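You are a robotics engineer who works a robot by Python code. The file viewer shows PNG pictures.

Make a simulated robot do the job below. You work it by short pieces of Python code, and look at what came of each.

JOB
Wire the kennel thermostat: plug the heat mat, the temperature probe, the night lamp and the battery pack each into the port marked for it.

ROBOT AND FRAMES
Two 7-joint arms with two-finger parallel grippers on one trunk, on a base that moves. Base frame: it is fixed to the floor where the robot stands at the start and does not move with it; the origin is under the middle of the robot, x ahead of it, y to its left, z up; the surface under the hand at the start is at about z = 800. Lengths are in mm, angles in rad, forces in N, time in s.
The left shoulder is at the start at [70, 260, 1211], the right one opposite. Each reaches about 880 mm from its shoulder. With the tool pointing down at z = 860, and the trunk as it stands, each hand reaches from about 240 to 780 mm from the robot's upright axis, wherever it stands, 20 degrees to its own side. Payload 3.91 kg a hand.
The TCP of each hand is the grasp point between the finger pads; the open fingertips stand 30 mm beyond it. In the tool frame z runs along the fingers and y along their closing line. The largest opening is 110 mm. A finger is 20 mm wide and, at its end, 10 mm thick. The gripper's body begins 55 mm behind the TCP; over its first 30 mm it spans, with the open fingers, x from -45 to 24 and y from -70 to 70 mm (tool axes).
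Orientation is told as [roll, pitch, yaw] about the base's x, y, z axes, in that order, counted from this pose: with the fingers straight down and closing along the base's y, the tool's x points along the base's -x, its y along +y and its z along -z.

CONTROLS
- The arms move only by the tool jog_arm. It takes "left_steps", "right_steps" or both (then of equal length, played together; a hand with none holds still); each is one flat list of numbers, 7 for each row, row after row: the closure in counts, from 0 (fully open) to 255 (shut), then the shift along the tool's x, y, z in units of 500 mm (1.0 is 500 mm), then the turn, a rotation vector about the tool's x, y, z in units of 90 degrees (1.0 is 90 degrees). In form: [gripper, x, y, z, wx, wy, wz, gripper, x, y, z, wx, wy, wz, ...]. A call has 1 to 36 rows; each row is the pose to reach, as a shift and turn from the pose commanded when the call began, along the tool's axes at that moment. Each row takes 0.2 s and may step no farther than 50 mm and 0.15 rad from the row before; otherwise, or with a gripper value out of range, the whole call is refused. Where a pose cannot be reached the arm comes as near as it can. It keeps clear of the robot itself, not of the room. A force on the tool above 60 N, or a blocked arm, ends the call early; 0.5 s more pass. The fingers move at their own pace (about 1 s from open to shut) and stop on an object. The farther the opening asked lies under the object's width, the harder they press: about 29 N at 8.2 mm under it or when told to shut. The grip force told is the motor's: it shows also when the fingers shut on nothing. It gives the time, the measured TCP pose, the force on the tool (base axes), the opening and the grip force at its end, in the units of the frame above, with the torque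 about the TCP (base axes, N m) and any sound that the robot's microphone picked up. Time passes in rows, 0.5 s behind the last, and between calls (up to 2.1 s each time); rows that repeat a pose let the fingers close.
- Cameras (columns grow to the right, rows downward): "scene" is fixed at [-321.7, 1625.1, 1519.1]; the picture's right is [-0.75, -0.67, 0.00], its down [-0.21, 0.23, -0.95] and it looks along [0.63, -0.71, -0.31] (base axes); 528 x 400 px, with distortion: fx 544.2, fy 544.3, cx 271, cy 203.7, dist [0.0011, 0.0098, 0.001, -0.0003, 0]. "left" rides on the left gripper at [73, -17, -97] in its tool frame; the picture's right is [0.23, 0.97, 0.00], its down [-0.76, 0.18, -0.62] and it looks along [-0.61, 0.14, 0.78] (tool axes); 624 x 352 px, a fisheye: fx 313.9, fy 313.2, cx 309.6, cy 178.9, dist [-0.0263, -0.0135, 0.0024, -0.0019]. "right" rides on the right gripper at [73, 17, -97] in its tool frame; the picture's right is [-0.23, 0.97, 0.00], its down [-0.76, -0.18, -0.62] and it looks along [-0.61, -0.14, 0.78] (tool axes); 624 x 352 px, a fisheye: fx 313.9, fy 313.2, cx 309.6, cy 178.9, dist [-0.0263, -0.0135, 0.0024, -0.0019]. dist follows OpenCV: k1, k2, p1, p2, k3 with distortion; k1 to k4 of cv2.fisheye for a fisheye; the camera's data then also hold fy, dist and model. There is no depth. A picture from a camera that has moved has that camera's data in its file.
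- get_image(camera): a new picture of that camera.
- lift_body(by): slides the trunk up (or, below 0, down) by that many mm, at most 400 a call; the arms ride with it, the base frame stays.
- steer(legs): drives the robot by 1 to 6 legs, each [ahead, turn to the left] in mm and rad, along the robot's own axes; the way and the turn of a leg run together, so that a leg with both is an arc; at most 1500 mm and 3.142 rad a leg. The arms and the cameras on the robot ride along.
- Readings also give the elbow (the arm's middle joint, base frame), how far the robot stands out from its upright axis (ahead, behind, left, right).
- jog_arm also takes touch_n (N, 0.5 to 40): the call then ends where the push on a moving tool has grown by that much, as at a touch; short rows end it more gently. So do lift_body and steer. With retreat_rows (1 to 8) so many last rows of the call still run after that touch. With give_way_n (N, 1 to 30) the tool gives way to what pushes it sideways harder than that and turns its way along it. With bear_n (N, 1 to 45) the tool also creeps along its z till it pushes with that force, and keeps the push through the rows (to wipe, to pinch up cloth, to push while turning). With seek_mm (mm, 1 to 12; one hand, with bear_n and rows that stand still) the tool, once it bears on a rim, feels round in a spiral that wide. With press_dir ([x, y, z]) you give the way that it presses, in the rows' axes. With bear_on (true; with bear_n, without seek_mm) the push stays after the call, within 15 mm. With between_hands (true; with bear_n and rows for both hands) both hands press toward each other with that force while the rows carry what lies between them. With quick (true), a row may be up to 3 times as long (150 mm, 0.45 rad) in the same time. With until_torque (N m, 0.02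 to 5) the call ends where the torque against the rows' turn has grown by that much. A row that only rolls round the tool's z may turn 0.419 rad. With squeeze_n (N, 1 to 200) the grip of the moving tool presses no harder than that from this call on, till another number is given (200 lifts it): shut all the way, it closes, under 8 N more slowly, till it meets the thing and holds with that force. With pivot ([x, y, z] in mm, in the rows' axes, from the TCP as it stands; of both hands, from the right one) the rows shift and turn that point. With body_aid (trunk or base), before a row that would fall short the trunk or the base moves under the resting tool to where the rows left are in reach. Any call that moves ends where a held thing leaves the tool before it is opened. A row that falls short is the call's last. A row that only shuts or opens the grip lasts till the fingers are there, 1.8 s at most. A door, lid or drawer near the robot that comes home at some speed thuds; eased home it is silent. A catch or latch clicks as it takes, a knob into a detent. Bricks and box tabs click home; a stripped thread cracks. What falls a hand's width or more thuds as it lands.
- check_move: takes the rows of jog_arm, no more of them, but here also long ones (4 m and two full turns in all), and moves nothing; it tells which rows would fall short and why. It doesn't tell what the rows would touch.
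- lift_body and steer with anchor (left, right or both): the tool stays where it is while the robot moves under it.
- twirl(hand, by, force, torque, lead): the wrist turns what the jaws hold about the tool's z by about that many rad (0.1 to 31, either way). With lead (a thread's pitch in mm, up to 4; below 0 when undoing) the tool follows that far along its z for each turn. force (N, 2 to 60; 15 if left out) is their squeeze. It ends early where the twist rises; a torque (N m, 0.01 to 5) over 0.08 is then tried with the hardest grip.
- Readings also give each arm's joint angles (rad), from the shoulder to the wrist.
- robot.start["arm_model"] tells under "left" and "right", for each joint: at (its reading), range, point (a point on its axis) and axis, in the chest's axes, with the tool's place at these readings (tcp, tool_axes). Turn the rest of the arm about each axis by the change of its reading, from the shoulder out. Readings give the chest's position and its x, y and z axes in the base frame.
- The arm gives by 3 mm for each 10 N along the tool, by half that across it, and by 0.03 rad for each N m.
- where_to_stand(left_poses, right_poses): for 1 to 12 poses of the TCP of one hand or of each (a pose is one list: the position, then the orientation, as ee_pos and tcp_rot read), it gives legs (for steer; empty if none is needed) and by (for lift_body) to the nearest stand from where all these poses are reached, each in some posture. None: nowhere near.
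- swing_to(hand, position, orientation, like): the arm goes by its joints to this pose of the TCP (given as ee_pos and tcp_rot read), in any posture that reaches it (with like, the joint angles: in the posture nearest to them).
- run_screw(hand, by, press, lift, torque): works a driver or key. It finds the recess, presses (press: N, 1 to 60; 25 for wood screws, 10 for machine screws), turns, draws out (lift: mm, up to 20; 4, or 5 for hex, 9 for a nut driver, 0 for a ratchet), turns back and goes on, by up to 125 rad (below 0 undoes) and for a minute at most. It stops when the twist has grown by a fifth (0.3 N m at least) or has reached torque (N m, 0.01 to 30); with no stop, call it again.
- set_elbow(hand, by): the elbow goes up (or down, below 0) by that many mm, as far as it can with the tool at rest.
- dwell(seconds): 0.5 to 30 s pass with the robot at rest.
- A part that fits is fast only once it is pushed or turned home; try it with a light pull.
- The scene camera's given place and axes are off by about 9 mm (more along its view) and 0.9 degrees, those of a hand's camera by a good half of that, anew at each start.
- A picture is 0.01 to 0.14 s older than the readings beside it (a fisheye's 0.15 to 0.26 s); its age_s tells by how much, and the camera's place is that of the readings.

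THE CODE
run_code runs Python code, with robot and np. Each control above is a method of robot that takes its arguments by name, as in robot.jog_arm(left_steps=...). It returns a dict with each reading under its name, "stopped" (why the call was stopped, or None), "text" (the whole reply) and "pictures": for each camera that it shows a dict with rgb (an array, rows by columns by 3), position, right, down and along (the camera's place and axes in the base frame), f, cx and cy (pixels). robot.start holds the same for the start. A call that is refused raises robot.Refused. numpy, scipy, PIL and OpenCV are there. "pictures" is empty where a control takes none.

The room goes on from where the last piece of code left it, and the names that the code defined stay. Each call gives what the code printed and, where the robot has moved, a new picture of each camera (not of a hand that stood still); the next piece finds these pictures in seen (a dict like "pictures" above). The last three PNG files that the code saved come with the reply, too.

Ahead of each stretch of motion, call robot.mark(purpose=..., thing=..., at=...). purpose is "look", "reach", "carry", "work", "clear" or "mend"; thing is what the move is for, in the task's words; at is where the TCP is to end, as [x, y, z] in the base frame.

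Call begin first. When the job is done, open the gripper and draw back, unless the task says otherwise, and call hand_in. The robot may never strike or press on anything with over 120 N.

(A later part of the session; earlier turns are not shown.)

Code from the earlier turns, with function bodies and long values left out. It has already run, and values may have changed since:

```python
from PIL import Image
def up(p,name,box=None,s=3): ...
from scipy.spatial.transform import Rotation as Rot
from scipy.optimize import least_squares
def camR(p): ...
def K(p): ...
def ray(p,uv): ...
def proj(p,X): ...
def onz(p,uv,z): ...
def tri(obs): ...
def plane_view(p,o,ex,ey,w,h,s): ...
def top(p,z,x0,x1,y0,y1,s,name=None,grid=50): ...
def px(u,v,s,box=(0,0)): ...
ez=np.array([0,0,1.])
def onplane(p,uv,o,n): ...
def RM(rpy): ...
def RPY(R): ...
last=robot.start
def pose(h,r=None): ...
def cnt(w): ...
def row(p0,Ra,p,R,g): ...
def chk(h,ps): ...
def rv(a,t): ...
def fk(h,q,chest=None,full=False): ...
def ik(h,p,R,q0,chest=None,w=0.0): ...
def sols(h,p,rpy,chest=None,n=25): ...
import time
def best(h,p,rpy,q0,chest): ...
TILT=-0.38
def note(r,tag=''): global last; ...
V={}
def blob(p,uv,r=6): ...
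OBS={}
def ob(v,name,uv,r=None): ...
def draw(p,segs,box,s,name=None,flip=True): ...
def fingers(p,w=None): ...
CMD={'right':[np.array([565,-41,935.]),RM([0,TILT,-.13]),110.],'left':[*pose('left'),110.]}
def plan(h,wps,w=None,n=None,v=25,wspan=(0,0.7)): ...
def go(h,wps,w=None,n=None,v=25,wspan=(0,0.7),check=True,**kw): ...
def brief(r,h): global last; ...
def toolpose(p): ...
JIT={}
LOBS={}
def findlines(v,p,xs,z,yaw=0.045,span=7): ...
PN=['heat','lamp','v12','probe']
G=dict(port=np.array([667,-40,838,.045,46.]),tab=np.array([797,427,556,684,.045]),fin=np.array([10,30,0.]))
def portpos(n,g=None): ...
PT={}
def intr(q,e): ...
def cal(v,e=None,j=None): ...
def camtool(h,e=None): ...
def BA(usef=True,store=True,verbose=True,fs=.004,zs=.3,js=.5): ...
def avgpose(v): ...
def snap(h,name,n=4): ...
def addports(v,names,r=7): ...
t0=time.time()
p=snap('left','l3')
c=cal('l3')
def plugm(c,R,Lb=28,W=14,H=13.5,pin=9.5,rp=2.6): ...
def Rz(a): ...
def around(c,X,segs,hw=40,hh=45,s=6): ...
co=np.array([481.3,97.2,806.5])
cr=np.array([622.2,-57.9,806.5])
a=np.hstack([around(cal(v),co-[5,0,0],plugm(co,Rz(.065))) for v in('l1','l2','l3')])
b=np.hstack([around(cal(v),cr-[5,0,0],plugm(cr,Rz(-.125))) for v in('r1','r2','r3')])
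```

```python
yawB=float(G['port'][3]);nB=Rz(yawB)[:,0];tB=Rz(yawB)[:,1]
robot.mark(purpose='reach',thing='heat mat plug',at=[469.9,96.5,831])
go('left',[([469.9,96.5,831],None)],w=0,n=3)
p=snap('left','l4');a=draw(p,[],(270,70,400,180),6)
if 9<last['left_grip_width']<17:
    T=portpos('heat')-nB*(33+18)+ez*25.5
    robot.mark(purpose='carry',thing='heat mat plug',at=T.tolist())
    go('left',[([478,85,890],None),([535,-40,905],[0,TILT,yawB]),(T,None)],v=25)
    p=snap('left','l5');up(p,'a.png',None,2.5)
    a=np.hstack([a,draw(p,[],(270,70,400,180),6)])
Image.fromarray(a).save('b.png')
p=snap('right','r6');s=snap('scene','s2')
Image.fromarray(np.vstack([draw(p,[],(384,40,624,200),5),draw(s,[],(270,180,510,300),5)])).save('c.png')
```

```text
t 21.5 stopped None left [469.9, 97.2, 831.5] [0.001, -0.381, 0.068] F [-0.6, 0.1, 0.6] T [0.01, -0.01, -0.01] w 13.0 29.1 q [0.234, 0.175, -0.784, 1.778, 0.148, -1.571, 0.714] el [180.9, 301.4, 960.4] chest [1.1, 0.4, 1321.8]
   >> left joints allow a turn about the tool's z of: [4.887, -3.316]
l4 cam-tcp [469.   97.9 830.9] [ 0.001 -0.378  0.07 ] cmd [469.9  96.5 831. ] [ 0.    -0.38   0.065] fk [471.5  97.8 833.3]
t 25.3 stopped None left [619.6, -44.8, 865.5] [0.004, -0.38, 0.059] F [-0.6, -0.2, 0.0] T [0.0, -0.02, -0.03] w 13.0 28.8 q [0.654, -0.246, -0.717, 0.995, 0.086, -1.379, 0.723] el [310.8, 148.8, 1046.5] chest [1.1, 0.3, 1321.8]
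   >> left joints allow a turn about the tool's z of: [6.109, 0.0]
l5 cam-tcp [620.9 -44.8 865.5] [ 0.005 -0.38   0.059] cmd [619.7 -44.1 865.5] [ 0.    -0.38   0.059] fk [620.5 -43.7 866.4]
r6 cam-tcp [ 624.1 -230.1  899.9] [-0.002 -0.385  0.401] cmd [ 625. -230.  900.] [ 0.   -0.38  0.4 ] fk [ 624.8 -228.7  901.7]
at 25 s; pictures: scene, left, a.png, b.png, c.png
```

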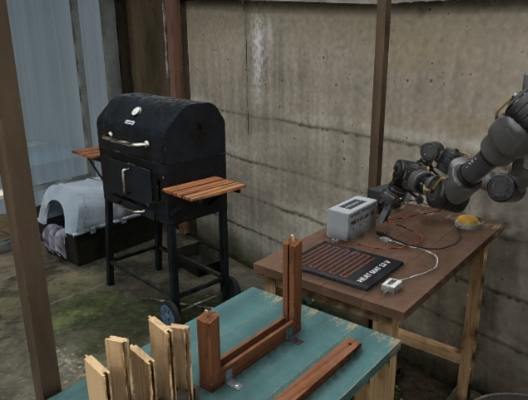

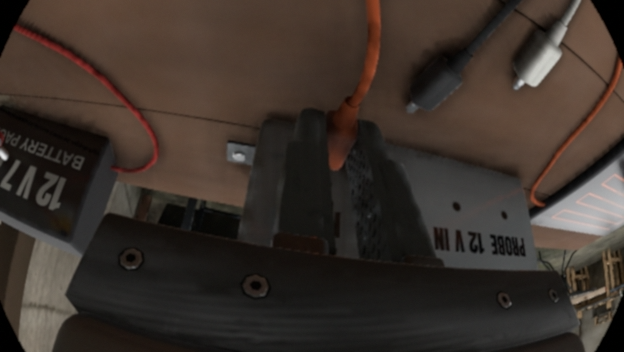

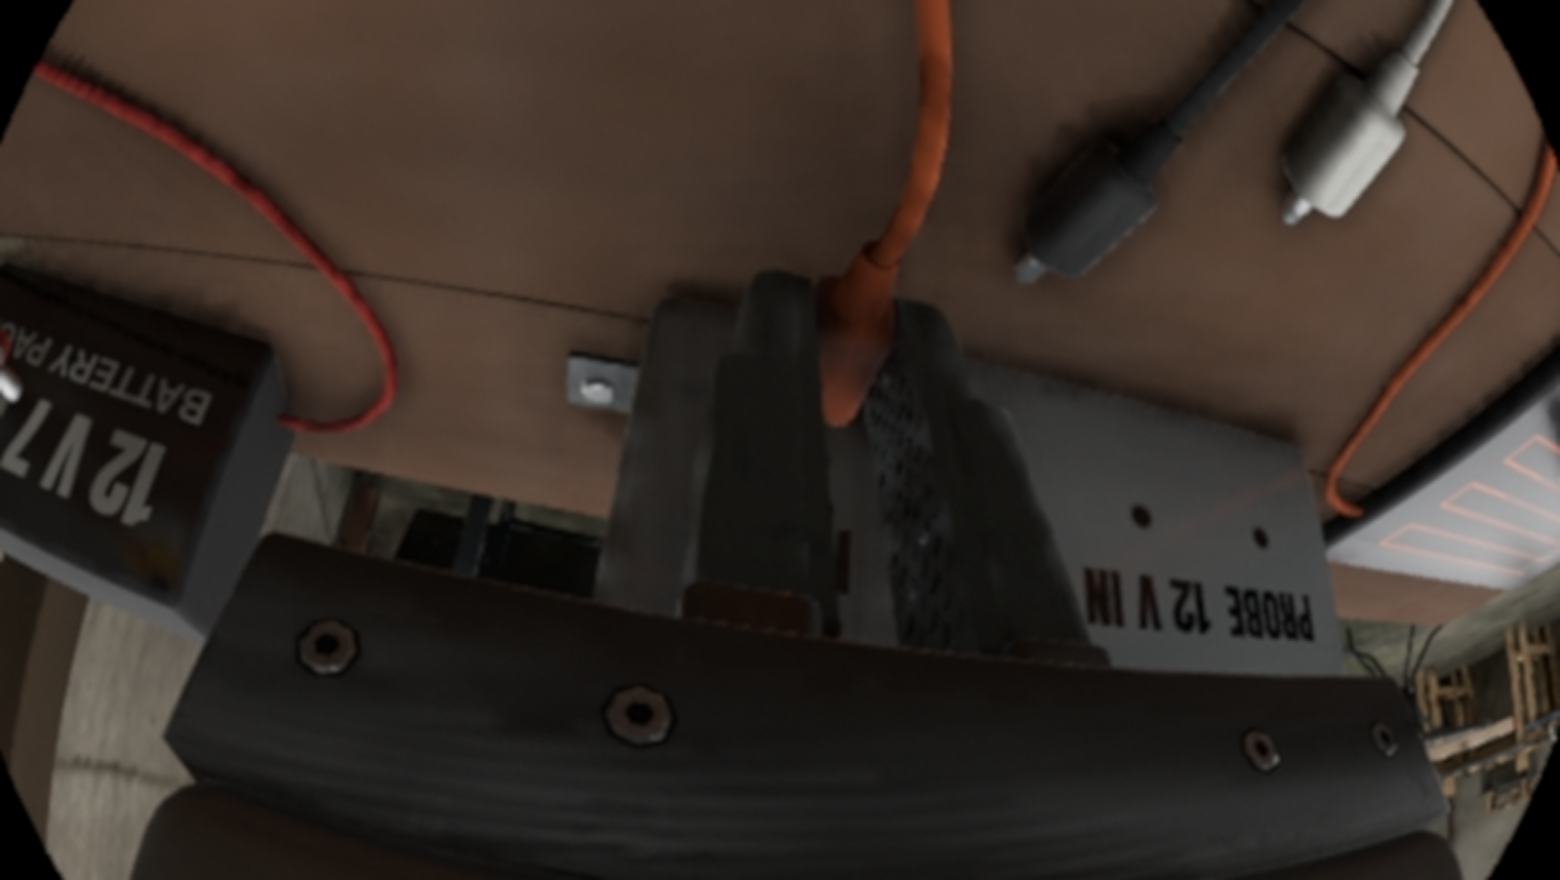

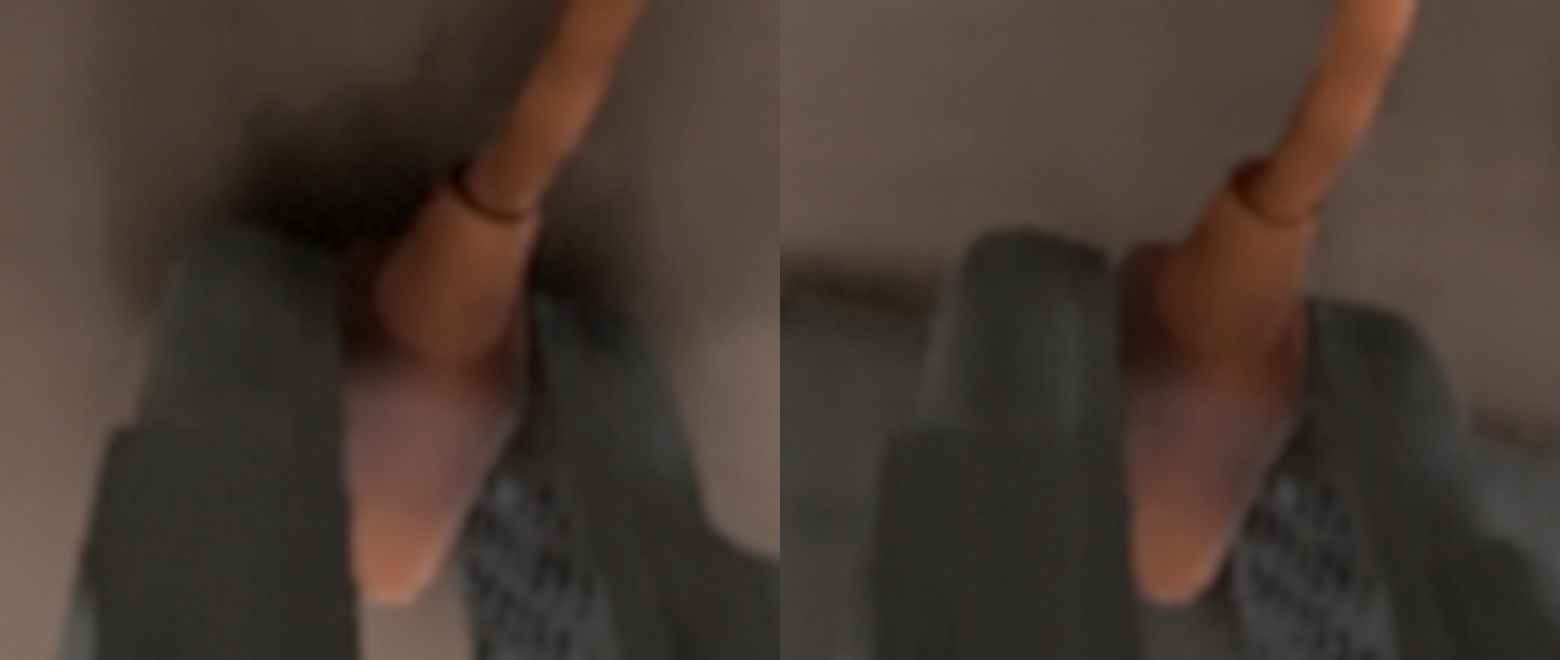

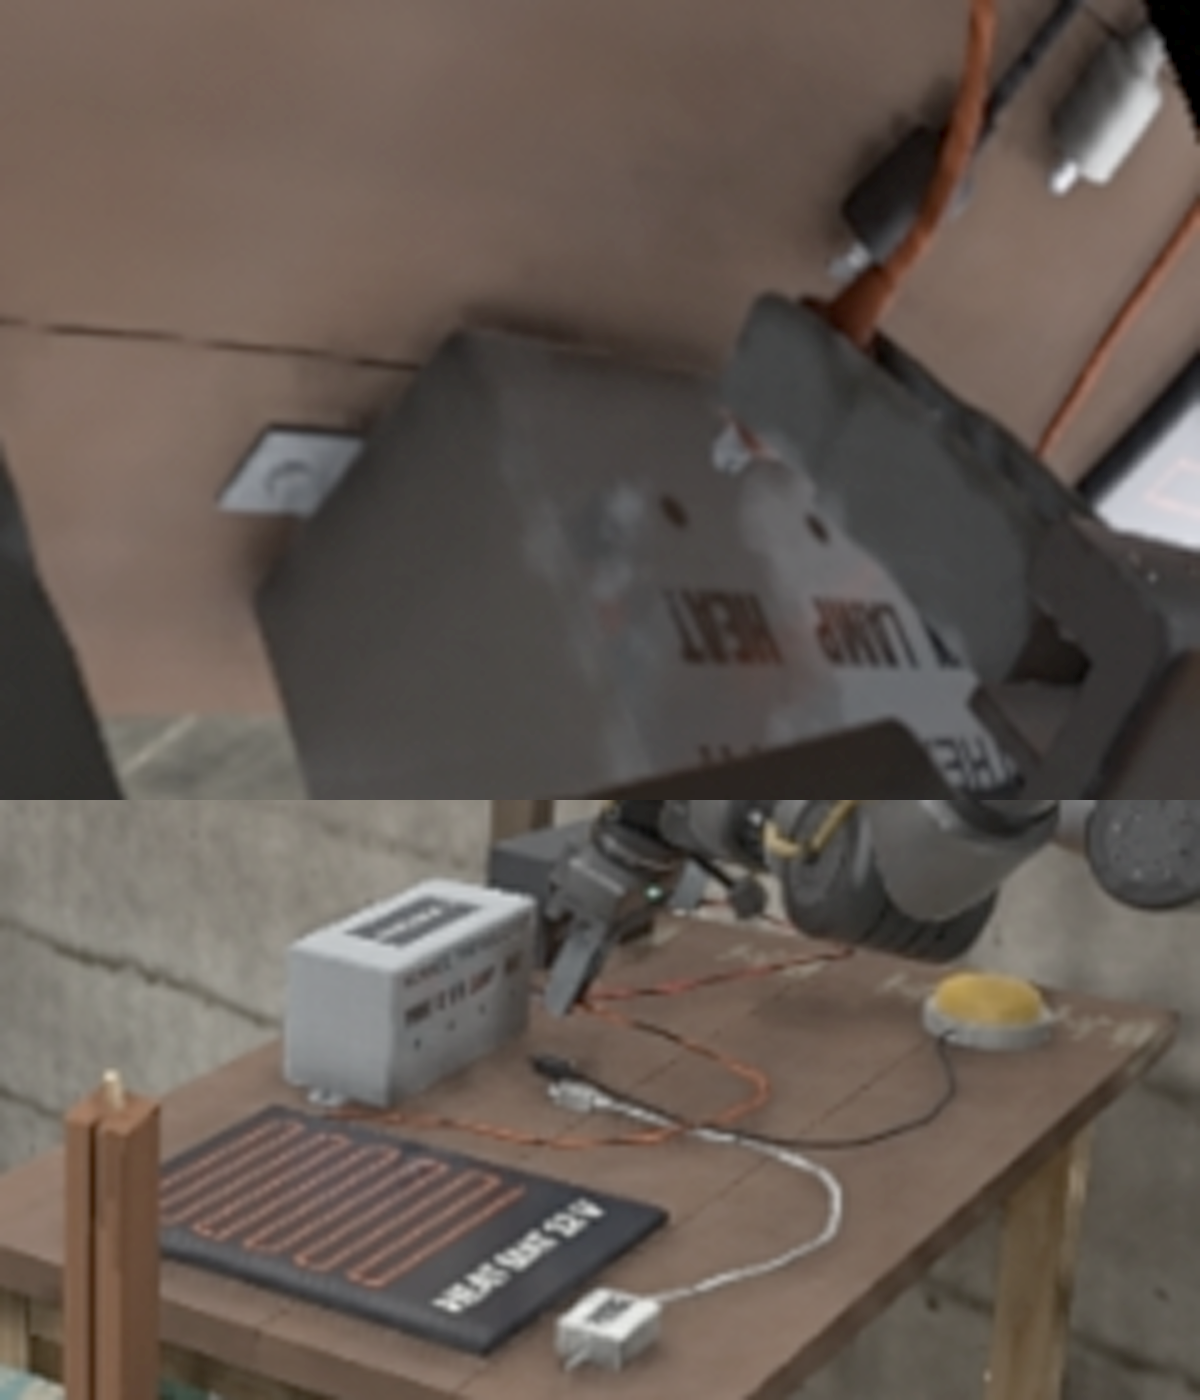

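```python
def fromaround(c,X,uv,hw=40,hh=45,s=6):
    u=np.round(proj(c,X)).astype(int); u=np.clip(u,[hw,hh],[624-hw,352-hh]); return px(uv[0],uv[1],s,(u[0]-hw,u[1]-hh))
for v,d in dict(l1=dict(boot=(294,135),fl=(251,453),rl=(331,272)),l2=dict(boot=(308,122),fl=(226,507),rl=(333,313)),l3=dict(boot=(318,112),fl=(220,502),rl=(338,305))).items():
    c=cal(v)
    for k,uv in d.items(): ob(v,'or_'+k,fromaround(c,co-[5,0,0],uv))
addports('l5',['v12','probe'],8)
ob('l5','blk_tip',px(1026,276,2.5));ob('l5','wh_tip',px(1291,220,2.5))
ob('l5','br1',px(568,355,2.5));ob('l5','br2',px(567,403,2.5));ob('r5','br1',px(1096,313,2.5));ob('r5','br2',px(1069,355,2.5));ob('r3','br1',px(767,513,2.5));ob('r2','br1',px(768,415,2.5))
BA(js=1.0)
for v in('l3','l5'): c=cal(v);print(v,c['tcp'],RPY(c['R']))
c=cal('l3');print('plug rel TCP',Rz(.067).T@(co-c['tcp']),'boot',PT['or_boot']-co)
```

```text
l5 v12 [456.1 206.1] [0.5 0.2]
l5 probe [503.8 214.8] [ 0.2 -0.1]
l5 20
l0 {'heat': [0.1, 0.1], 'lamp': [0.1, 0.0], 'v12': [0.0, -0.0], 'red_tip': [-0.2, -0.4], 'blk_tip': [-0.6, -0.1], 'wh_tip': [-0.1, -0.3]} [-0.64  0.5   0.12] [-0.2  0.3  0.7]
   lines rms px 0.07 -0.01
l1 {'lamp': [0.0, 0.0], 'v12': [-0.1, 0.0], 'probe': [0.0, -0.1], 'or_tip': [-0.1, -0.2], 'or_boot': [1.2, -0.3], 'or_fl': [-0.2, 0.0], 'or_rl': [-0.9, 0.4]} [ 1.88 -1.51  1.4 ] [-3.2 -0.8  0.6]
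   lines rms px 0.09 -0.03
l2 {'or_boot': [-0.1, 0.3], 'or_fl': [-0.1, 0.0], 'or_rl': [0.2, -0.6]} [ 0.51 -0.15  0.28] [ 1.4 -0.1 -0.9]
   lines rms px 0.09 0.0
l3 {'or_boot': [-0.6, -0.1], 'or_fl': [0.2, -0.0], 'or_rl': [0.4, 0.3]} [0.38 0.1  1.09] [ 1.3 -0.  -0.4]
   lines rms px 0.09 0.02
l5 {'v12': [0.0, 0.0], 'probe': [0.0, 0.0], 'blk_tip': [-0.6, 0.6], 'wh_tip': [-0.4, 0.4], 'br1': [0.1, -0.5], 'br2': [-0.0, 0.2]} [-0.06 -0.3  -0.57] [ 0.7  0.4 -0.4]
   lines rms px 0.09 0.02
r0 {'heat': [-0.0, -0.0], 'lamp': [-0.0, -0.1], 'v12': [-0.0, -0.1], 'red_tip': [-0.7, -0.5], 'blk_tip': [0.1, -0.6], 'or_tip': [0.4, 0.4]} [-0.44 -0.15 -0.58] [-1.3  0.8  2. ]
   lines rms px 0.09 -0.01
r1 {'heat': [-0.0, -0.1], 'lamp': [-0.1, -0.0], 'probe': [0.1, 0.1], 'red_rl': [0.2, -0.3], 'red_rr': [-0.1, -0.2], 'red_fl': [0.8, 0.1], 'red_fr': [0.1, -0.1], 'red_tip': [-0.3, 0.3], 'red_boot': [0.3, -0.1], 'blk_tip': [-0.5, 0.6]} [-0.81  0.78 -0.56] [ 0.7  0.1 -0.5]
   lines rms px 0.05 0.0
r2 {'heat': [0.1, -0.0], 'lamp': [-0.2, 0.1], 'v12': [0.0, -0.1], 'probe': [0.0, -0.1], 'red_rl': [-0.2, 0.3], 'red_rr': [-0.3, 0.4], 'red_fl': [0.1, -0.3], 'red_fr': [-0.6, 0.2], 'red_tip': [0.5, 0.3], 'red_boot': [0.3, -0.0], 'blk_tip': [0.2, -0.6], 'wh_tip': [0.0, -0.5], 'br1': [0.4, 1.6]} [-0.77 -0.21  3.22] [-1.3 -0.8  0.9]
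   lines rms px 0.05 -0.0
r3 {'v12': [-0.1, 0.0], 'probe': [0.0, -0.0], 'red_rl': [0.0, -0.1], 'red_rr': [0.3, -0.2], 'red_fl': [-0.5, 0.2], 'red_fr': [0.4, -0.1], 'red_tip': [0.1, -0.2], 'red_boot': [-0.4, 0.1], 'blk_tip': [0.4, -0.4], 'wh_tip': [0.1, 0.0], 'br1': [-0.1, -0.2]} [ 0.58  0.45 -0.16] [-0.1  0.1  0.6]
   lines rms px 0.04 -0.03
r5 {'heat': [0.1, 0.1], 'lamp': [-0.1, 0.0], 'v12': [-0.1, 0.0], 'probe': [-0.0, 0.2], 'br1': [0.0, -0.3], 'br2': [-0.0, -0.2]} [-0.22  0.25  0.11] [ 3.6  0.6 -3. ]
   lines rms px 0.68 -0.08
right fingers [[-0.0, -0.1], [0.3, -0.0], [-0.1, -0.1], [-0.3, 0.1], [0.3, 0.7], [-0.4, 0.0], [0.1, -0.4]]
left fingers [[0.1, 0.3], [0.5, -0.3], [-0.3, -0.3]]
cost 65.39274303855997 
E {'right': array([-5.168, -8.419,  1.506,  0.01 , -0.009, -0.004,  0.001,  0.061, -0.367]), 'left': array([-6.613, -9.398,  7.359,  0.003, -0.006, -0.002, -0.001,  0.073, -0.241])} 
 sd [0.453 0.32  0.683 0.003 0.003 0.002 0.002 0.994 0.756 0.492 0.41  0.705 0.003 0.003 0.003 0.002 1.05  0.672] 
port [670.552 -40.813 839.936   0.06   46.088] [0.643 0.449 0.437 0.002 0.131] 
tab [799.557 422.852 553.387 684.109   0.06 ] [0.308 0.57  0.548 0.751 0.002] fin [ 9.759 29.795  1.033]
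{'blk_tip': [630.9, -2.4, 808.0], 'br1': [707.0, -96.7, 802.7], 'br2': [731.6, -95.7, 803.9], 'or_boot': [456.5, 96.6, 807.4], 'or_fl': [494.8, 104.5, 812.4], 'or_rl': [468.8, 103.5, 812.2], 'or_tip': [503.4, 99.3, 808.5], 'red_boot': [594.9, -54.6, 810.1], 'red_fl': [635.5, -66.6, 812.2], 'red_fr': [636.4, -52.7, 812.2], 'red_rl': [607.7, -62.7, 812.9], 'red_rr': [609.7, -48.8, 812.2], 'red_tip': [644.9, -60.6, 808.1], 'wh_tip': [587.7, 42.2, 807.7]}
l3 [469.763  97.589 832.728] [ 0.002 -0.378  0.067]
l5 [620.023 -44.847 864.916] [ 0.005 -0.38   0.058]
plug rel TCP [ 11.485  -1.161 -26.228] boot [-24.824  -0.635   0.893]
at 25 s; pictures: none, as the robot has not moved
```

```python
yawB=float(G['port'][3]);nB=Rz(yawB)[:,0];tB=Rz(yawB)[:,1]
RL=RM([0,TILT,0])
def plugm(c,R,Lb=26,W=13.5,H=13,pin=9.5,rp=2.4):
    c=np.array(c,float);f=lambda a:[c+R@np.array(x,float) for x in a]
    l,w,h=Lb/2,W/2,H/2; th=np.linspace(0,2*np.pi,25)
    return [f([(-l,-w,h),(l,-w,h),(l,w,h),(-l,w,h),(-l,-w,h),(-l,-w,-h),(-l,w,-h),(-l,w,h)]),f([(l+pin,rp*np.cos(t),rp*np.sin(t)) for t in th]),f([(-l-13,2.8*np.cos(t),2.8*np.sin(t)) for t in th])]
def portm(n,r=2.8): return [[portpos(n)+r*(np.cos(t)*tB+np.sin(t)*ez) for t in np.linspace(0,2*np.pi,25)]]
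def held(c,off):
    Rp=c['R']@RL.T; return c['tcp']+Rp@np.array(off,float),Rp
def side(v):
    q=cal('r5');q['rgb']=V[v]['rgb'];return q
OFF=np.array([11.2,0,-26.2])
c=cal('l5');pc,Rp=held(c,OFF);tip=pc+Rp[:,0]*22.5;print('tip-port',Rz(yawB).T@(tip-portpos('heat')))
q=side('r6')
for n in('heat','lamp'): print(blob(q,OBS['r5',n],6)-OBS['r5',n])
sg=plugm(pc,Rp)+portm('heat')
Image.fromarray(np.hstack([around(c,pc,sg,40,50,8),around(q,pc,sg,32,32,12.5)])).save('a.png')
Image.fromarray(around(q,pc,[],32,32,12.5)).save('b.png')
```

```text
tip-port [-16.992  -0.873  -1.235]
[0.046 1.414]
[-0.115  1.706]
at 25 s; pictures: a.png, b.png
```

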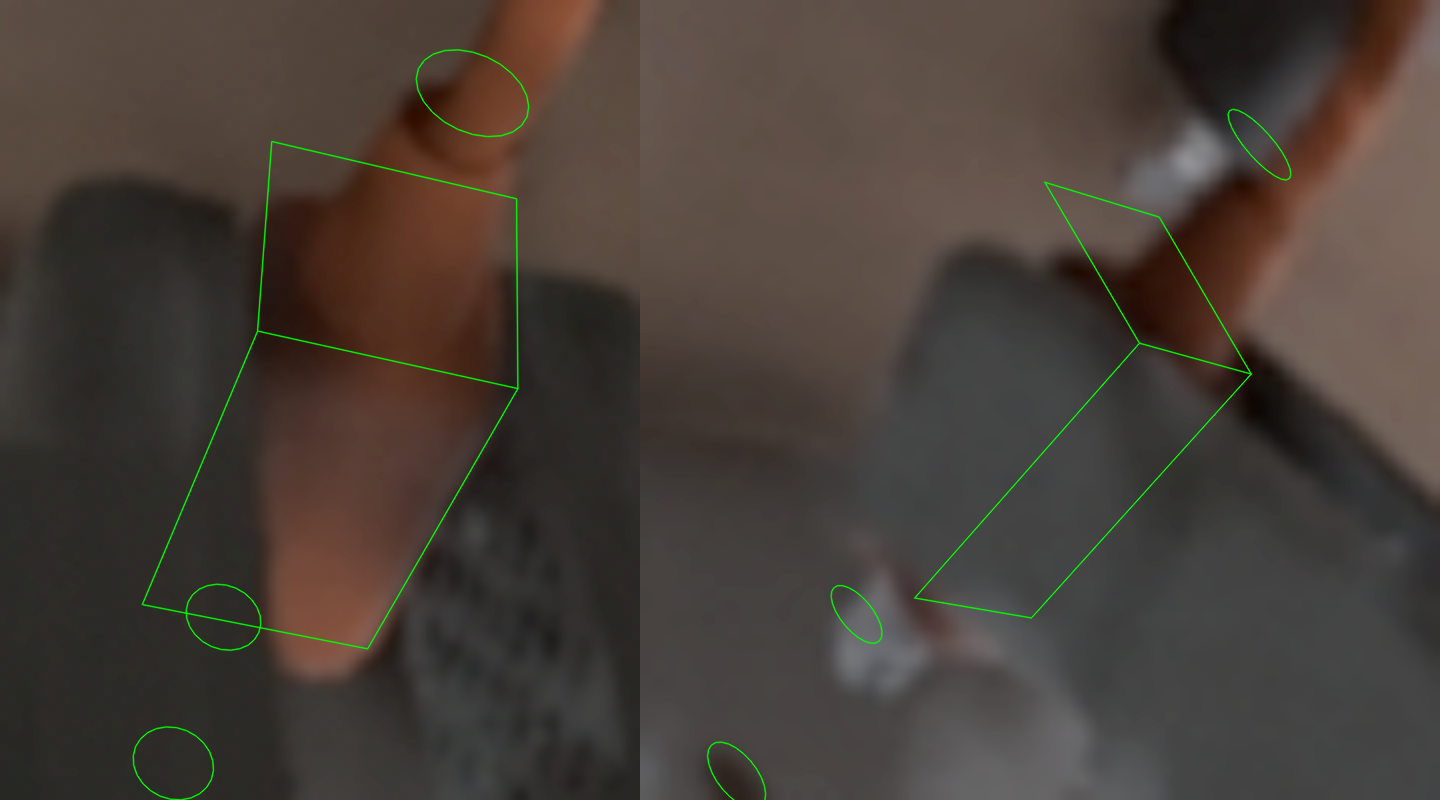

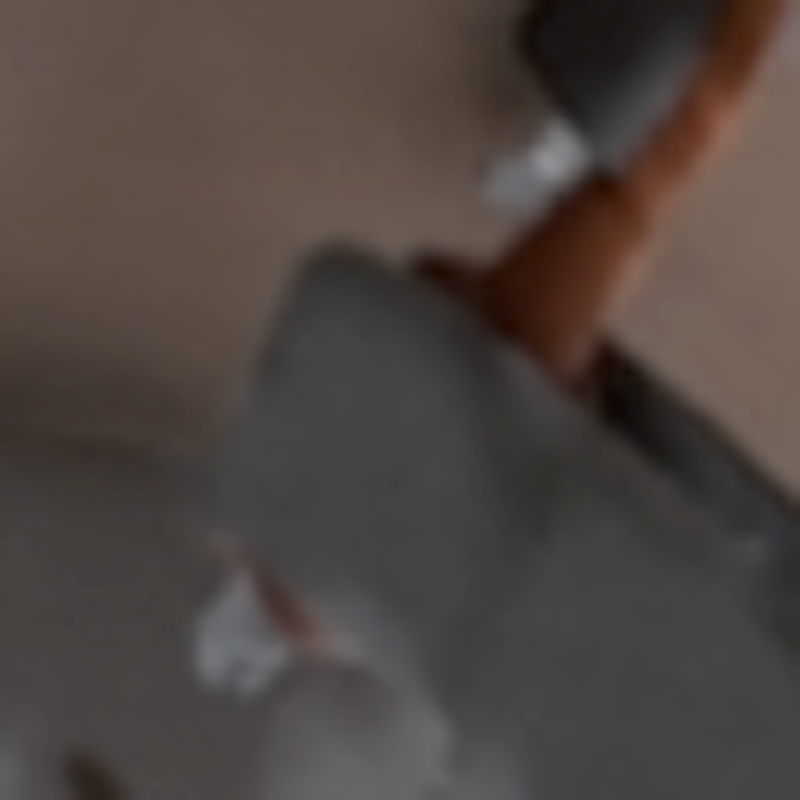

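```python
p=snap('left','l6');print(p['age_s'],[blob(p,OBS['l5',n],8)-OBS['l5',n] for n in('v12','probe')])
brief(robot.dwell(seconds=0.5),'left')
p=snap('left','l6');print(p['age_s'],[blob(p,OBS['l5',n],8)-OBS['l5',n] for n in('v12','probe')])
q=snap('right','r7');print([blob(q,OBS['r5',n],6)-OBS['r5',n] for n in('heat','lamp')])
```

```text
l6 cam-tcp [620.9 -44.8 865.5] [ 0.005 -0.38   0.059] cmd [619.7 -44.1 865.5] [ 0.    -0.38   0.059] fk [620.5 -43.7 866.4]
0.158 [array([-0.009, -0.017]), array([0.006, 0.018])]
t 25.8 stopped None left [619.5, -44.8, 865.4] [0.004, -0.38, 0.059] F [-0.6, 0.1, -0.6] T [0.01, 0.02, -0.02] w 13.0 29.1 q [0.654, -0.246, -0.717, 0.995, 0.086, -1.379, 0.723] el [310.8, 148.8, 1046.5] chest [1.2, 0.3, 1321.8]
   >> left_mean force: [-0.24, 0.06, 0.32]
   >> right_mean force: [0.22, -0.04, -0.31]
l6 cam-tcp [620.8 -44.7 865.3] [ 0.005 -0.38   0.059] cmd [619.7 -44.1 865.5] [ 0.    -0.38   0.059] fk [620.6 -43.7 866.4]
0.166 [array([-0.252, -0.307]), array([-0.279, -0.23 ])]
r7 cam-tcp [ 624.2 -230.1  900. ] [-0.002 -0.385  0.401] cmd [ 625. -230.  900.] [ 0.   -0.38  0.4 ] fk [ 624.9 -228.7  901.7]
[array([-0.163,  1.265]), array([-0.383,  1.479])]
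at 26 s; pictures: scene
```

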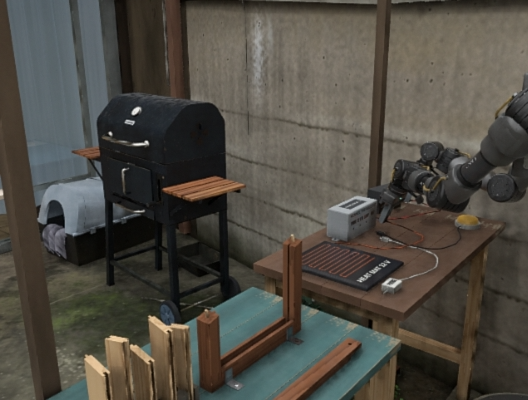

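```python
def loc(v,js=1.2,rs=.002):
    nn=[n for vv,n in OBS if vv==v and (n in PN or n in PT)]; tb=G['tab']; lo=LOBS.get(v,[])
    def f(j):
        c=cal(v,None,j); out=[j[:3]/js,j[3:]/rs]
        if nn: out.append(((proj(c,[portpos(n) if n in PN else PT[n] for n in nn])-[OBS[v,n] for n in nn])/np.array([.2 if n in PN else .7 for n in nn])[:,None]).ravel())
        if len(lo):
            X=onz(c,lo[:,1:],tb[0]); n=np.array([np.cos(tb[4]),np.sin(tb[4]),0])
            d=(X@n-tb[1:4][lo[:,0].astype(int)]*n[0]); D=X-c['position']; out.append(d*314*np.abs(D[:,2])/(D**2).sum(1)/.4)
        return np.concatenate(out)
    s=least_squares(f,np.zeros(6),x_scale=[1,1,1,.002,.002,.002],loss='soft_l1',f_scale=1.5); JIT[v]=s.x
    print('loc',v,s.x[:3].round(2),(s.x[3:]*1e3).round(1),'sd',np.sqrt(np.diag(np.linalg.inv(s.jac.T@s.jac)))[:3].round(2),'cost',round(s.cost,1),'tcp',cal(v)['tcp'].round(2))
    return cal(v)
addports('l6',['v12','probe'],8);addports('r7',['heat','lamp'],5)
c=loc('l6');q=loc('r7')
OFF=np.array([11.4,0,-24.6])
pc,Rp=held(c,OFF);tip=pc+Rp[:,0]*22.5;print('tip-port',Rz(yawB).T@(tip-portpos('heat')))
sg=plugm(pc,Rp)+portm('heat')
Image.fromarray(np.hstack([around(c,pc,sg,40,50,8),around(q,tip,sg+[[portpos('heat'),portpos('heat')-nB*35,portpos('heat')-nB*70]],40,40,10)])).save('a.png')
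```

```text
l6 v12 [455.8 205.8] [0.3 0.3]
l6 probe [503.5 214.5] [0.2 0.3]
l6 20
r7 heat [518.  141.8] [0.1 0.5]
r7 lamp [546.7 145.3] [-0.   0.7]
r7 18
loc l6 [-0.15 -0.3  -0.13] [ 0.1  0.1 -0.2] sd [0.28 0.27 0.24] cost 0.2 tcp [619.85 -44.81 865.28]
loc r7 [ 0.05 -0.32  0.19] [-2.2 -0.8  2.5] sd [0.5  0.6  0.49] cost 2.4 tcp [ 624.36 -230.27  900.14]
tip-port [-16.961  -0.833   0.722]
at 26 s; pictures: a.png
```

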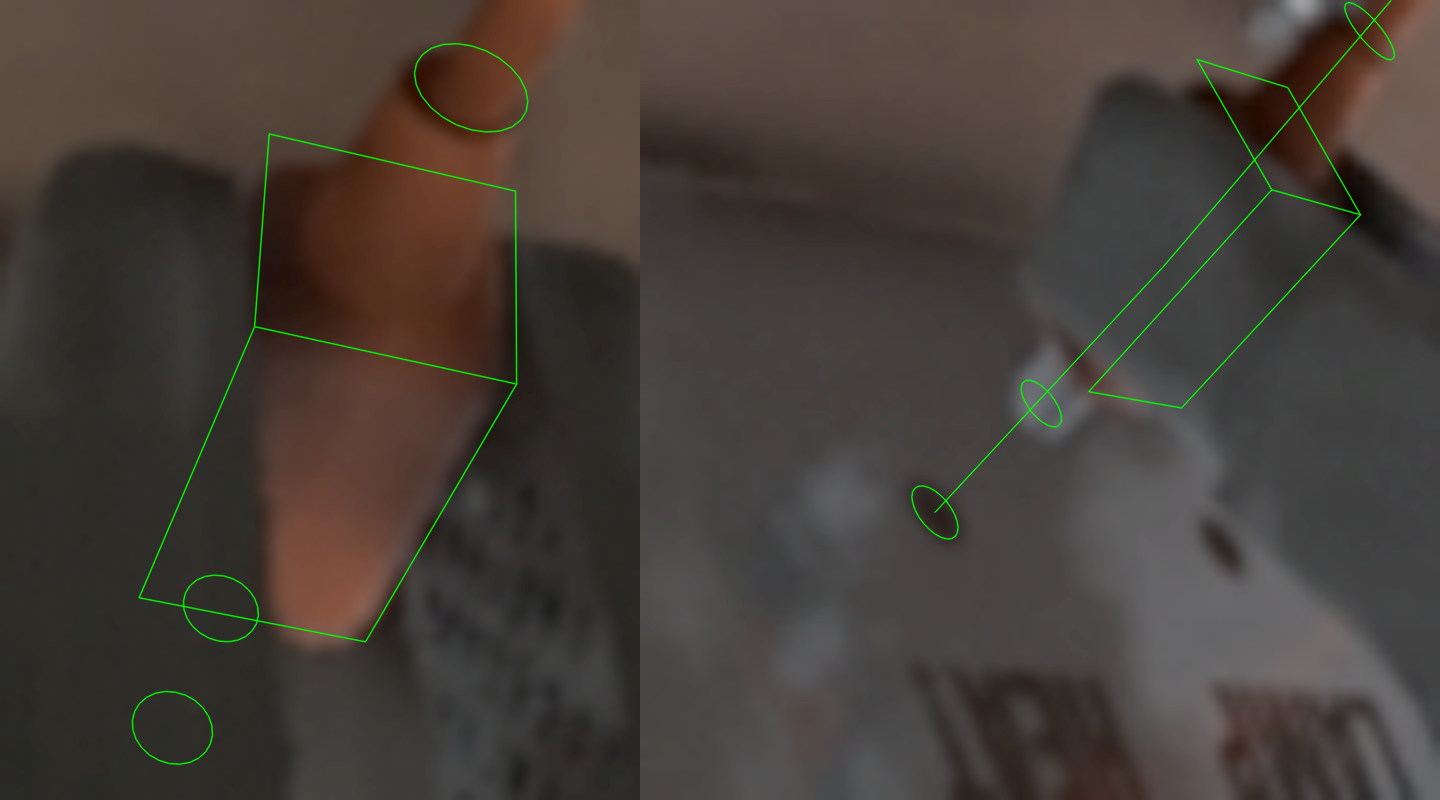

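```python
def lin(h,pts,w=None,**kw):
    p0,Ra,w0=CMD[h]; w=w0 if w is None else w; rows=[]
    for p in pts: rows+=row(p0,Ra,p,Ra,cnt(w))
    r=robot.jog_arm(**{h+'_steps':[float(x) for x in rows]},**kw); brief(r,h)
    end=np.array(pts[-1],float)
    if 'bear_n' in kw: end=pose(h)[0]
    elif r['stopped']: end=end+nB*((pose(h)[0]-end)@nB)
    CMD[h]=[end,Ra,w]; return r
def feed(h,d,touch=6):
    # d = tip - port in box axes
    global FACE
    FACE=CMD[h][0]-Rz(yawB)@np.array(d,float)
    ss=[s for s in(-14,-9,-5,-3) if s>d[0]+2]+list(np.arange(-1.5,11,1.5))
    r=lin(h,[FACE+nB*s for s in ss],touch_n=touch)
    print('depth etc',Rz(yawB).T@(pose(h)[0]-FACE))
robot.mark(purpose='work',thing='heat mat plug',at=(portpos('heat')-nB*24.4+ez*24).tolist())
feed('left',[-17,-1.1,1.3])
p=snap('left','l7');q=snap('right','r8');addports('l7',['v12','probe'],8);c=loc('l7')
pc,Rp=held(c,OFF);tip=pc+Rp[:,0]*22.5;print('tip-port',Rz(yawB).T@(tip-portpos('heat')))
Image.fromarray(np.hstack([around(c,pc,plugm(pc,Rp),40,50,8),around(cal('r8'),tip,[],40,40,10)])).save('a.png')
```

```text
t 28.4 stopped stopped in row 11 (left hand): the force on the tool changed by as much as was asked; the commanded pose now lies on the row's line, as far along as the tool got left [638.9, -42.5, 865.1] [0.003, -0.378, 0.057] F [-1.4, -1.7, -0.2] T [-0.07, 0.01, -0.05] w 13.0 29.5 q [0.705, -0.272, -0.67, 0.881, 0.065, -1.319, 0.707] el [323.4, 137.2, 1063.4] chest [0.8, 0.1, 1321.8]
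   >> left joints allow a turn about the tool's z of: [6.109, 0.0]
   >> stopped in row 11 (left hand): the force on the tool changed by as much as was asked; the commanded pose now lies on the row's line, as far along as the tool got
depth etc [ 2.248 -0.683  0.898]
l7 cam-tcp [639.7 -40.5 864.2] [ 0.003 -0.378  0.058] cmd [638.9 -41.8 864.2] [ 0.    -0.38   0.059] fk [639.9 -42.1 865.7]
r8 cam-tcp [ 624.  -230.3  900.2] [-0.002 -0.385  0.401] cmd [ 625. -230.  900.] [ 0.   -0.38  0.4 ] fk [ 624.5 -228.9  901.7]
l7 v12 [473.  193.4] [ 1.2 -0.1]
l7 probe [521.1 203.9] [ 0.9 -0.2]
l7 16
loc l7 [-0.01 -1.02  0.1 ] [ 1.1  0.4 -1.1] sd [0.38 0.4  0.31] cost 0.8 tcp [639.13 -42.64 864.58]
tip-port [ 2.374  0.089 -0.023]
at 28 s; pictures: scene, left, a.png
```

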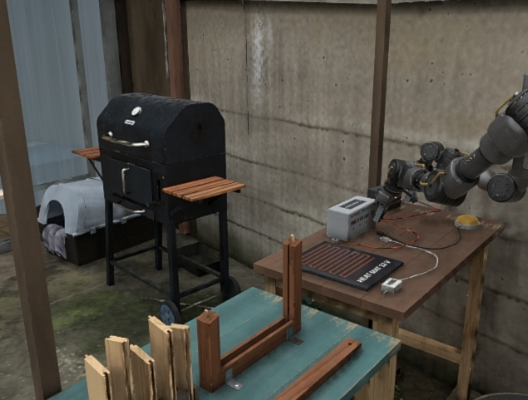

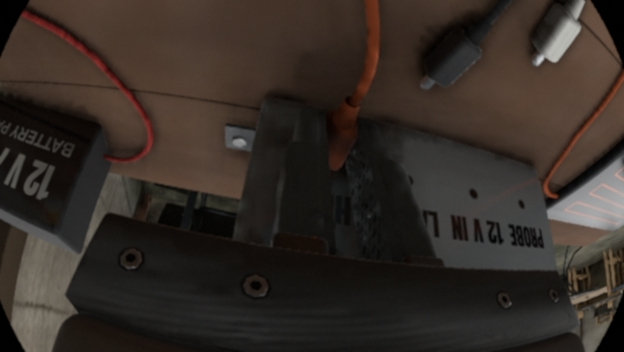

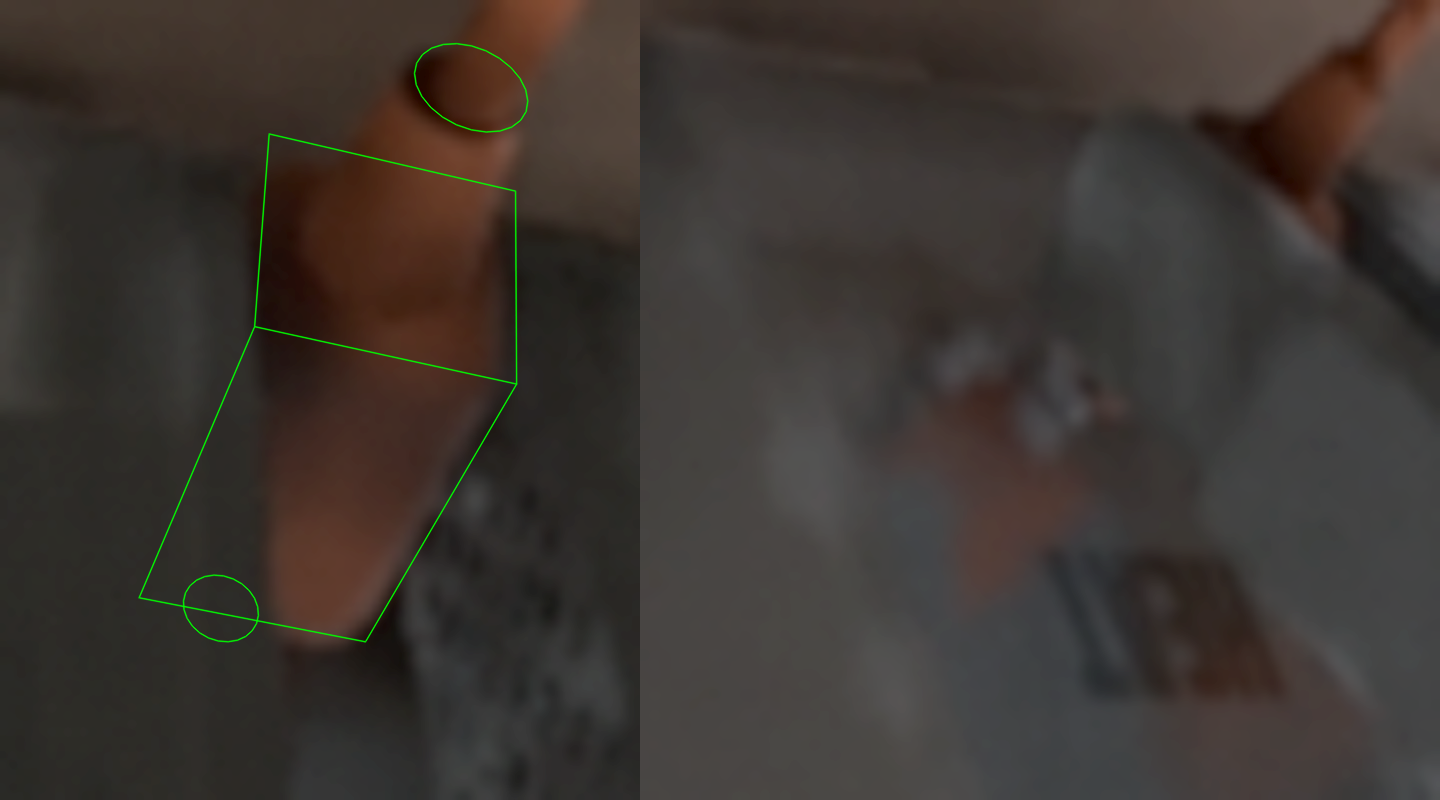

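```python
def press(h,f=18,seek=2,n=3):
    kw=dict(bear_n=f,press_dir=[float(x) for x in CMD[h][1].T@nB])
    if seek: kw['seek_mm']=seek
    r=lin(h,[CMD[h][0]]*n,**kw); print('depth etc',Rz(yawB).T@(pose(h)[0]-FACE)); return r
def look(h,v,port,others,off,sv=None):
    snap(h,v);addports(v,others,8);c=loc(v)
    pc,Rp=held(c,off);tip=pc+Rp[:,0]*22.5;d=Rz(yawB).T@(tip-portpos(port));print('tip-port',d,'rot',Rot.from_matrix(Rz(yawB).T@Rp).as_rotvec())
    ims=[around(c,pc,plugm(pc,Rp)+portm(port),40,50,8)]
    if sv:
        o='right' if h=='left' else 'left'; snap(o,sv); JIT[sv]=JIT['r7'] if o=='right' else np.zeros(6); ims.append(around(cal(sv),tip,[],40,40,10))
    Image.fromarray(np.hstack(ims)).save('a.png'); return d
press('left',18,2)
look('left','l8','heat',['v12','probe'],OFF,'r9')
```

```text
t 38.7 stopped stopped in row 3 (left hand): it sank and bears again, or is held from two sides; the commanded pose is now the measured one left [645.6, -41.9, 865.3] [-0.014, -0.344, 0.067] F [-6.5, 0.5, 2.8] T [0.0, 0.0, 0.03] w 13.0 29.2 q [0.733, -0.295, -0.6, 0.815, 0.044, -1.306, 0.684] el [330.2, 132.2, 1075.5] chest [-1.5, -0.3, 1321.2]
   >> left_mean force: [-7.74, -3.14, -0.21]
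   >> right_mean force: [0.02, -0.01, -0.19]
   >> left joints allow a turn about the tool's z of: [5.934, 0.0]
   >> the left tool went since the first touch: [5.9, 0.7, 1.0]
   >> heard: snap
   >> stopped in row 3 (left hand): it sank and bears again, or is held from two sides; the commanded pose is now the measured one
depth etc [ 8.971 -0.482  1.098]
l8 cam-tcp [645.5 -41.  867. ] [-0.015 -0.341  0.067] cmd [645.6 -41.9 865.3] [ 0.    -0.38   0.059] fk [644.8 -41.3 865.3]
l8 v12 [478.1 192. ] [-0.1  0.6]
l8 probe [526.2 204.1] [-0.1  0.5]
l8 16
loc l8 [-0.44 -0.34 -0.06] [-0.   0.1 -0.1] sd [0.34 0.38 0.3 ] cost 0.3 tcp [645.13 -41.96 865.79]
tip-port [ 7.463  0.106 -0.059] rot [-0.014  0.039  0.003]
r9 cam-tcp [ 623.  -229.3  902. ] [-0.004 -0.385  0.401] cmd [ 625. -230.  900.] [ 0.   -0.38  0.4 ] fk [ 622.2 -229.3  901.1]
at 39 s; pictures: scene, left, a.png
```

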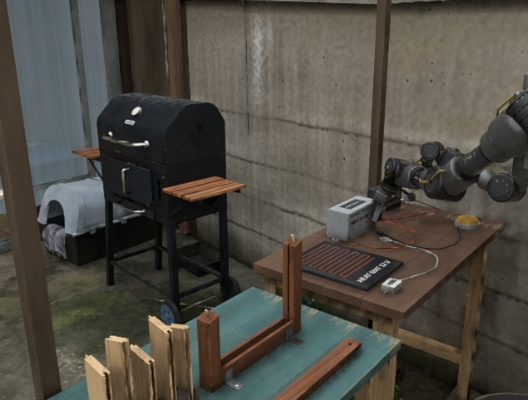

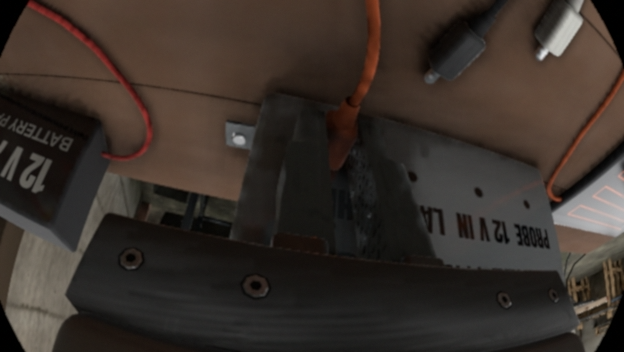

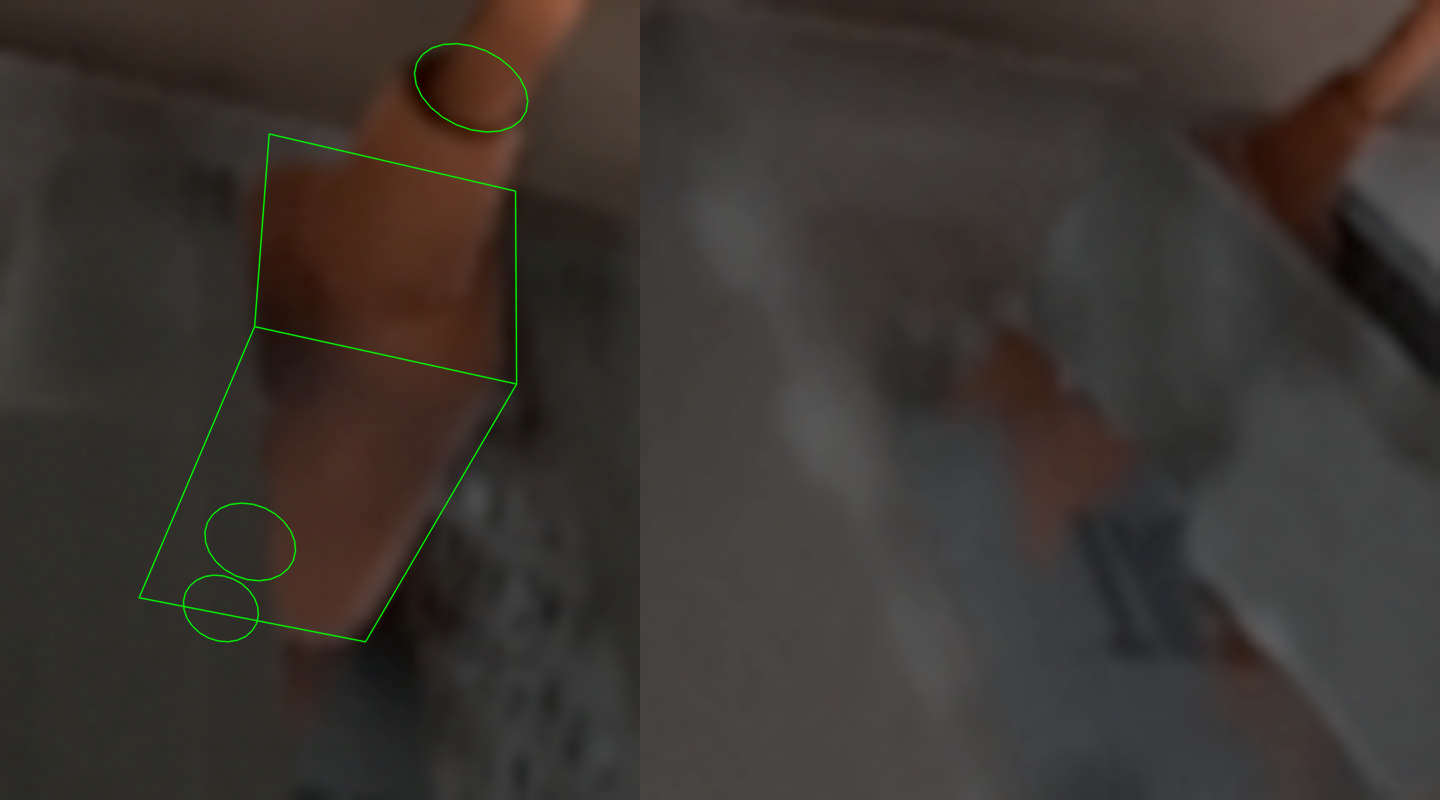

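```python
def sync(h,v=None):
    T,R=pose(h)
    if v: T=cal(v)['tcp'];R=Rot.from_matrix([R,V[v]['tp'][1]]).mean().as_matrix()
    CMD[h]=[T,R,CMD[h][2]]
sync('left','l8')
RB=RM([0,TILT,yawB])
T0,Rc=CMD['left'][:2]; arm=RL.T@(OFF+[18,0,0])
RB2=RM([0,TILT-.01,yawB])
T1=T0+Rc@arm-RB2@arm
print(T0,T1)
go('left',[(T1,RB2)],n=8,check=False,bear_n=20,press_dir=[float(x) for x in Rc.T@nB])
look('left','l9','heat',['v12','probe'],OFF,'r10')
```

```text
[645.129 -41.956 865.786] [643.959 -42.291 864.406]
t 40.5 stopped None left [644.8, -42.5, 865.9] [0.001, -0.376, 0.063] F [-21.4, -0.5, 4.6] T [0.0, 0.36, -0.02] w 13.0 29.1 q [0.731, -0.29, -0.648, 0.817, 0.066, -1.288, 0.695] el [327.5, 135.3, 1069.2] chest [-3.5, 0.9, 1321.7]
   >> left joints allow a turn about the tool's z of: [5.934, 0.0]
l9 cam-tcp [642.8 -42.  865.9] [ 0.002 -0.372  0.062] cmd [644.8 -42.5 865.9] [ 0.   -0.39  0.06] fk [643.3 -42.2 864.5]
l9 v12 [478.  190.2] [0.9 1.5]
l9 probe [525.8 201.6] [1.  1.4]
l9 15
loc l9 [ 0.3  -0.25 -1.07] [-0.6  0.2 -0.3] sd [0.52 0.61 0.44] cost 0.7 tcp [644.43 -42.57 864.83]
tip-port [ 7.512 -0.071  0.014] rot [0.001 0.008 0.003]
r10 cam-tcp [ 621.9 -231.2  901.8] [-0.005 -0.386  0.401] cmd [ 625. -230.  900.] [ 0.   -0.38  0.4 ] fk [ 620.2 -228.1  901.6]
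at 41 s; pictures: scene, a.png
```

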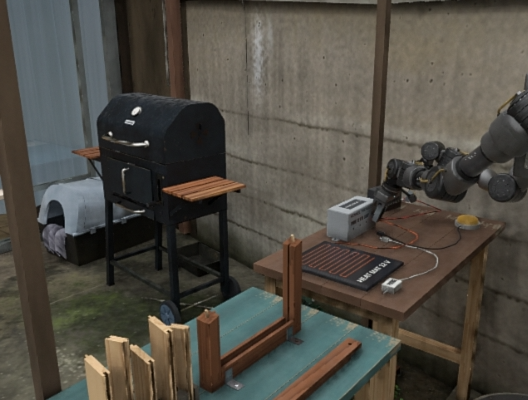

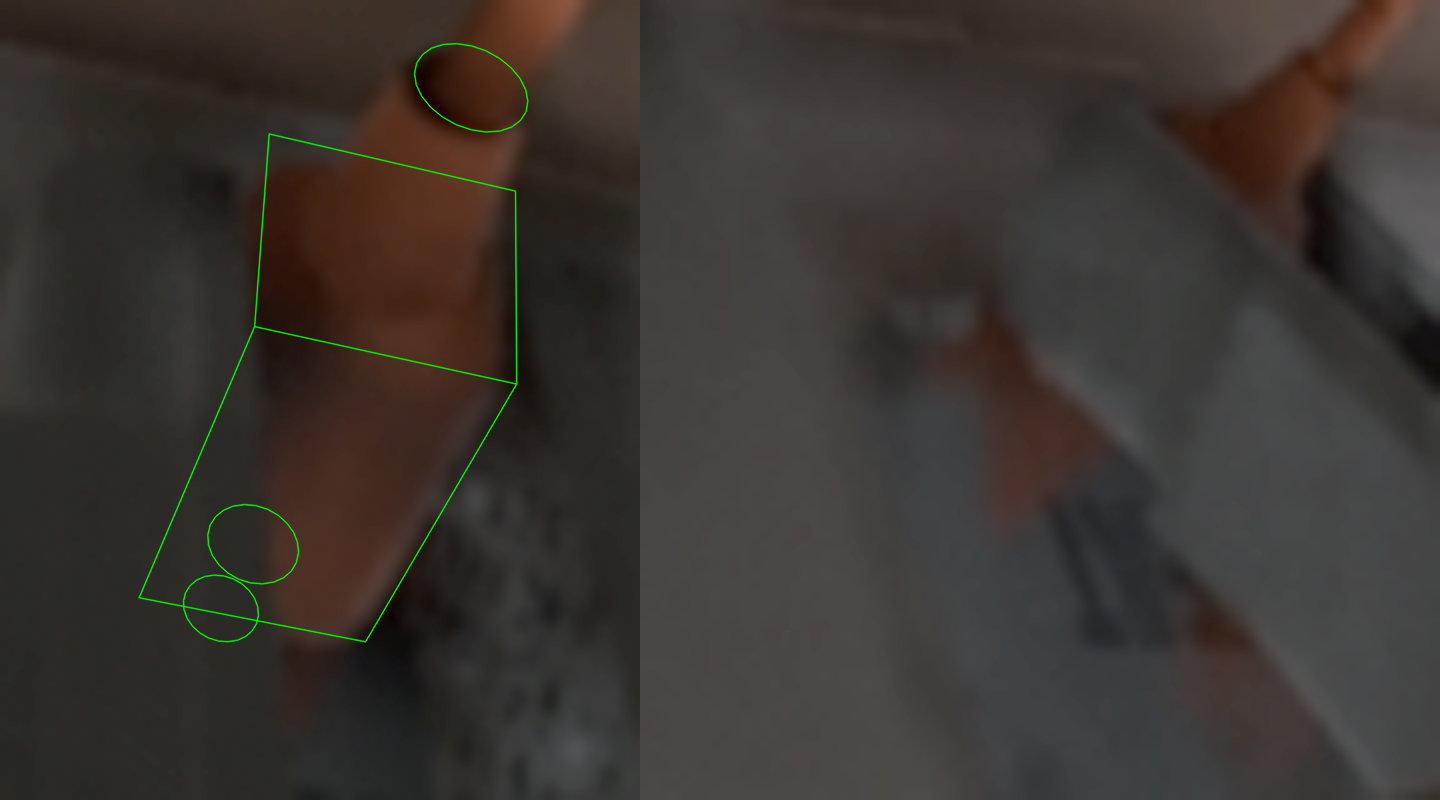

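```python
robot.mark(purpose='work',thing='heat mat plug',at=[643,-42.6,865])
r=lin('left',[CMD['left'][0]-nB*s for s in(1,2,2,2,2)])
```

```text
t 41.7 stopped None left [644.8, -42.5, 865.8] [0.004, -0.375, 0.061] F [-16.1, 0.9, 4.9] T [0.03, 0.25, -0.01] w 13.0 28.7 q [0.73, -0.288, -0.653, 0.822, 0.07, -1.292, 0.695] el [330.1, 134.0, 1070.6] chest [-2.9, -0.2, 1320.8]
   >> left_mean force: [-16.41, 0.99, 4.26]
   >> right_mean force: [-0.21, -0.57, -0.2]
   >> left joints allow a turn about the tool's z of: [5.934, 0.0]
at 42 s; pictures: scene
```

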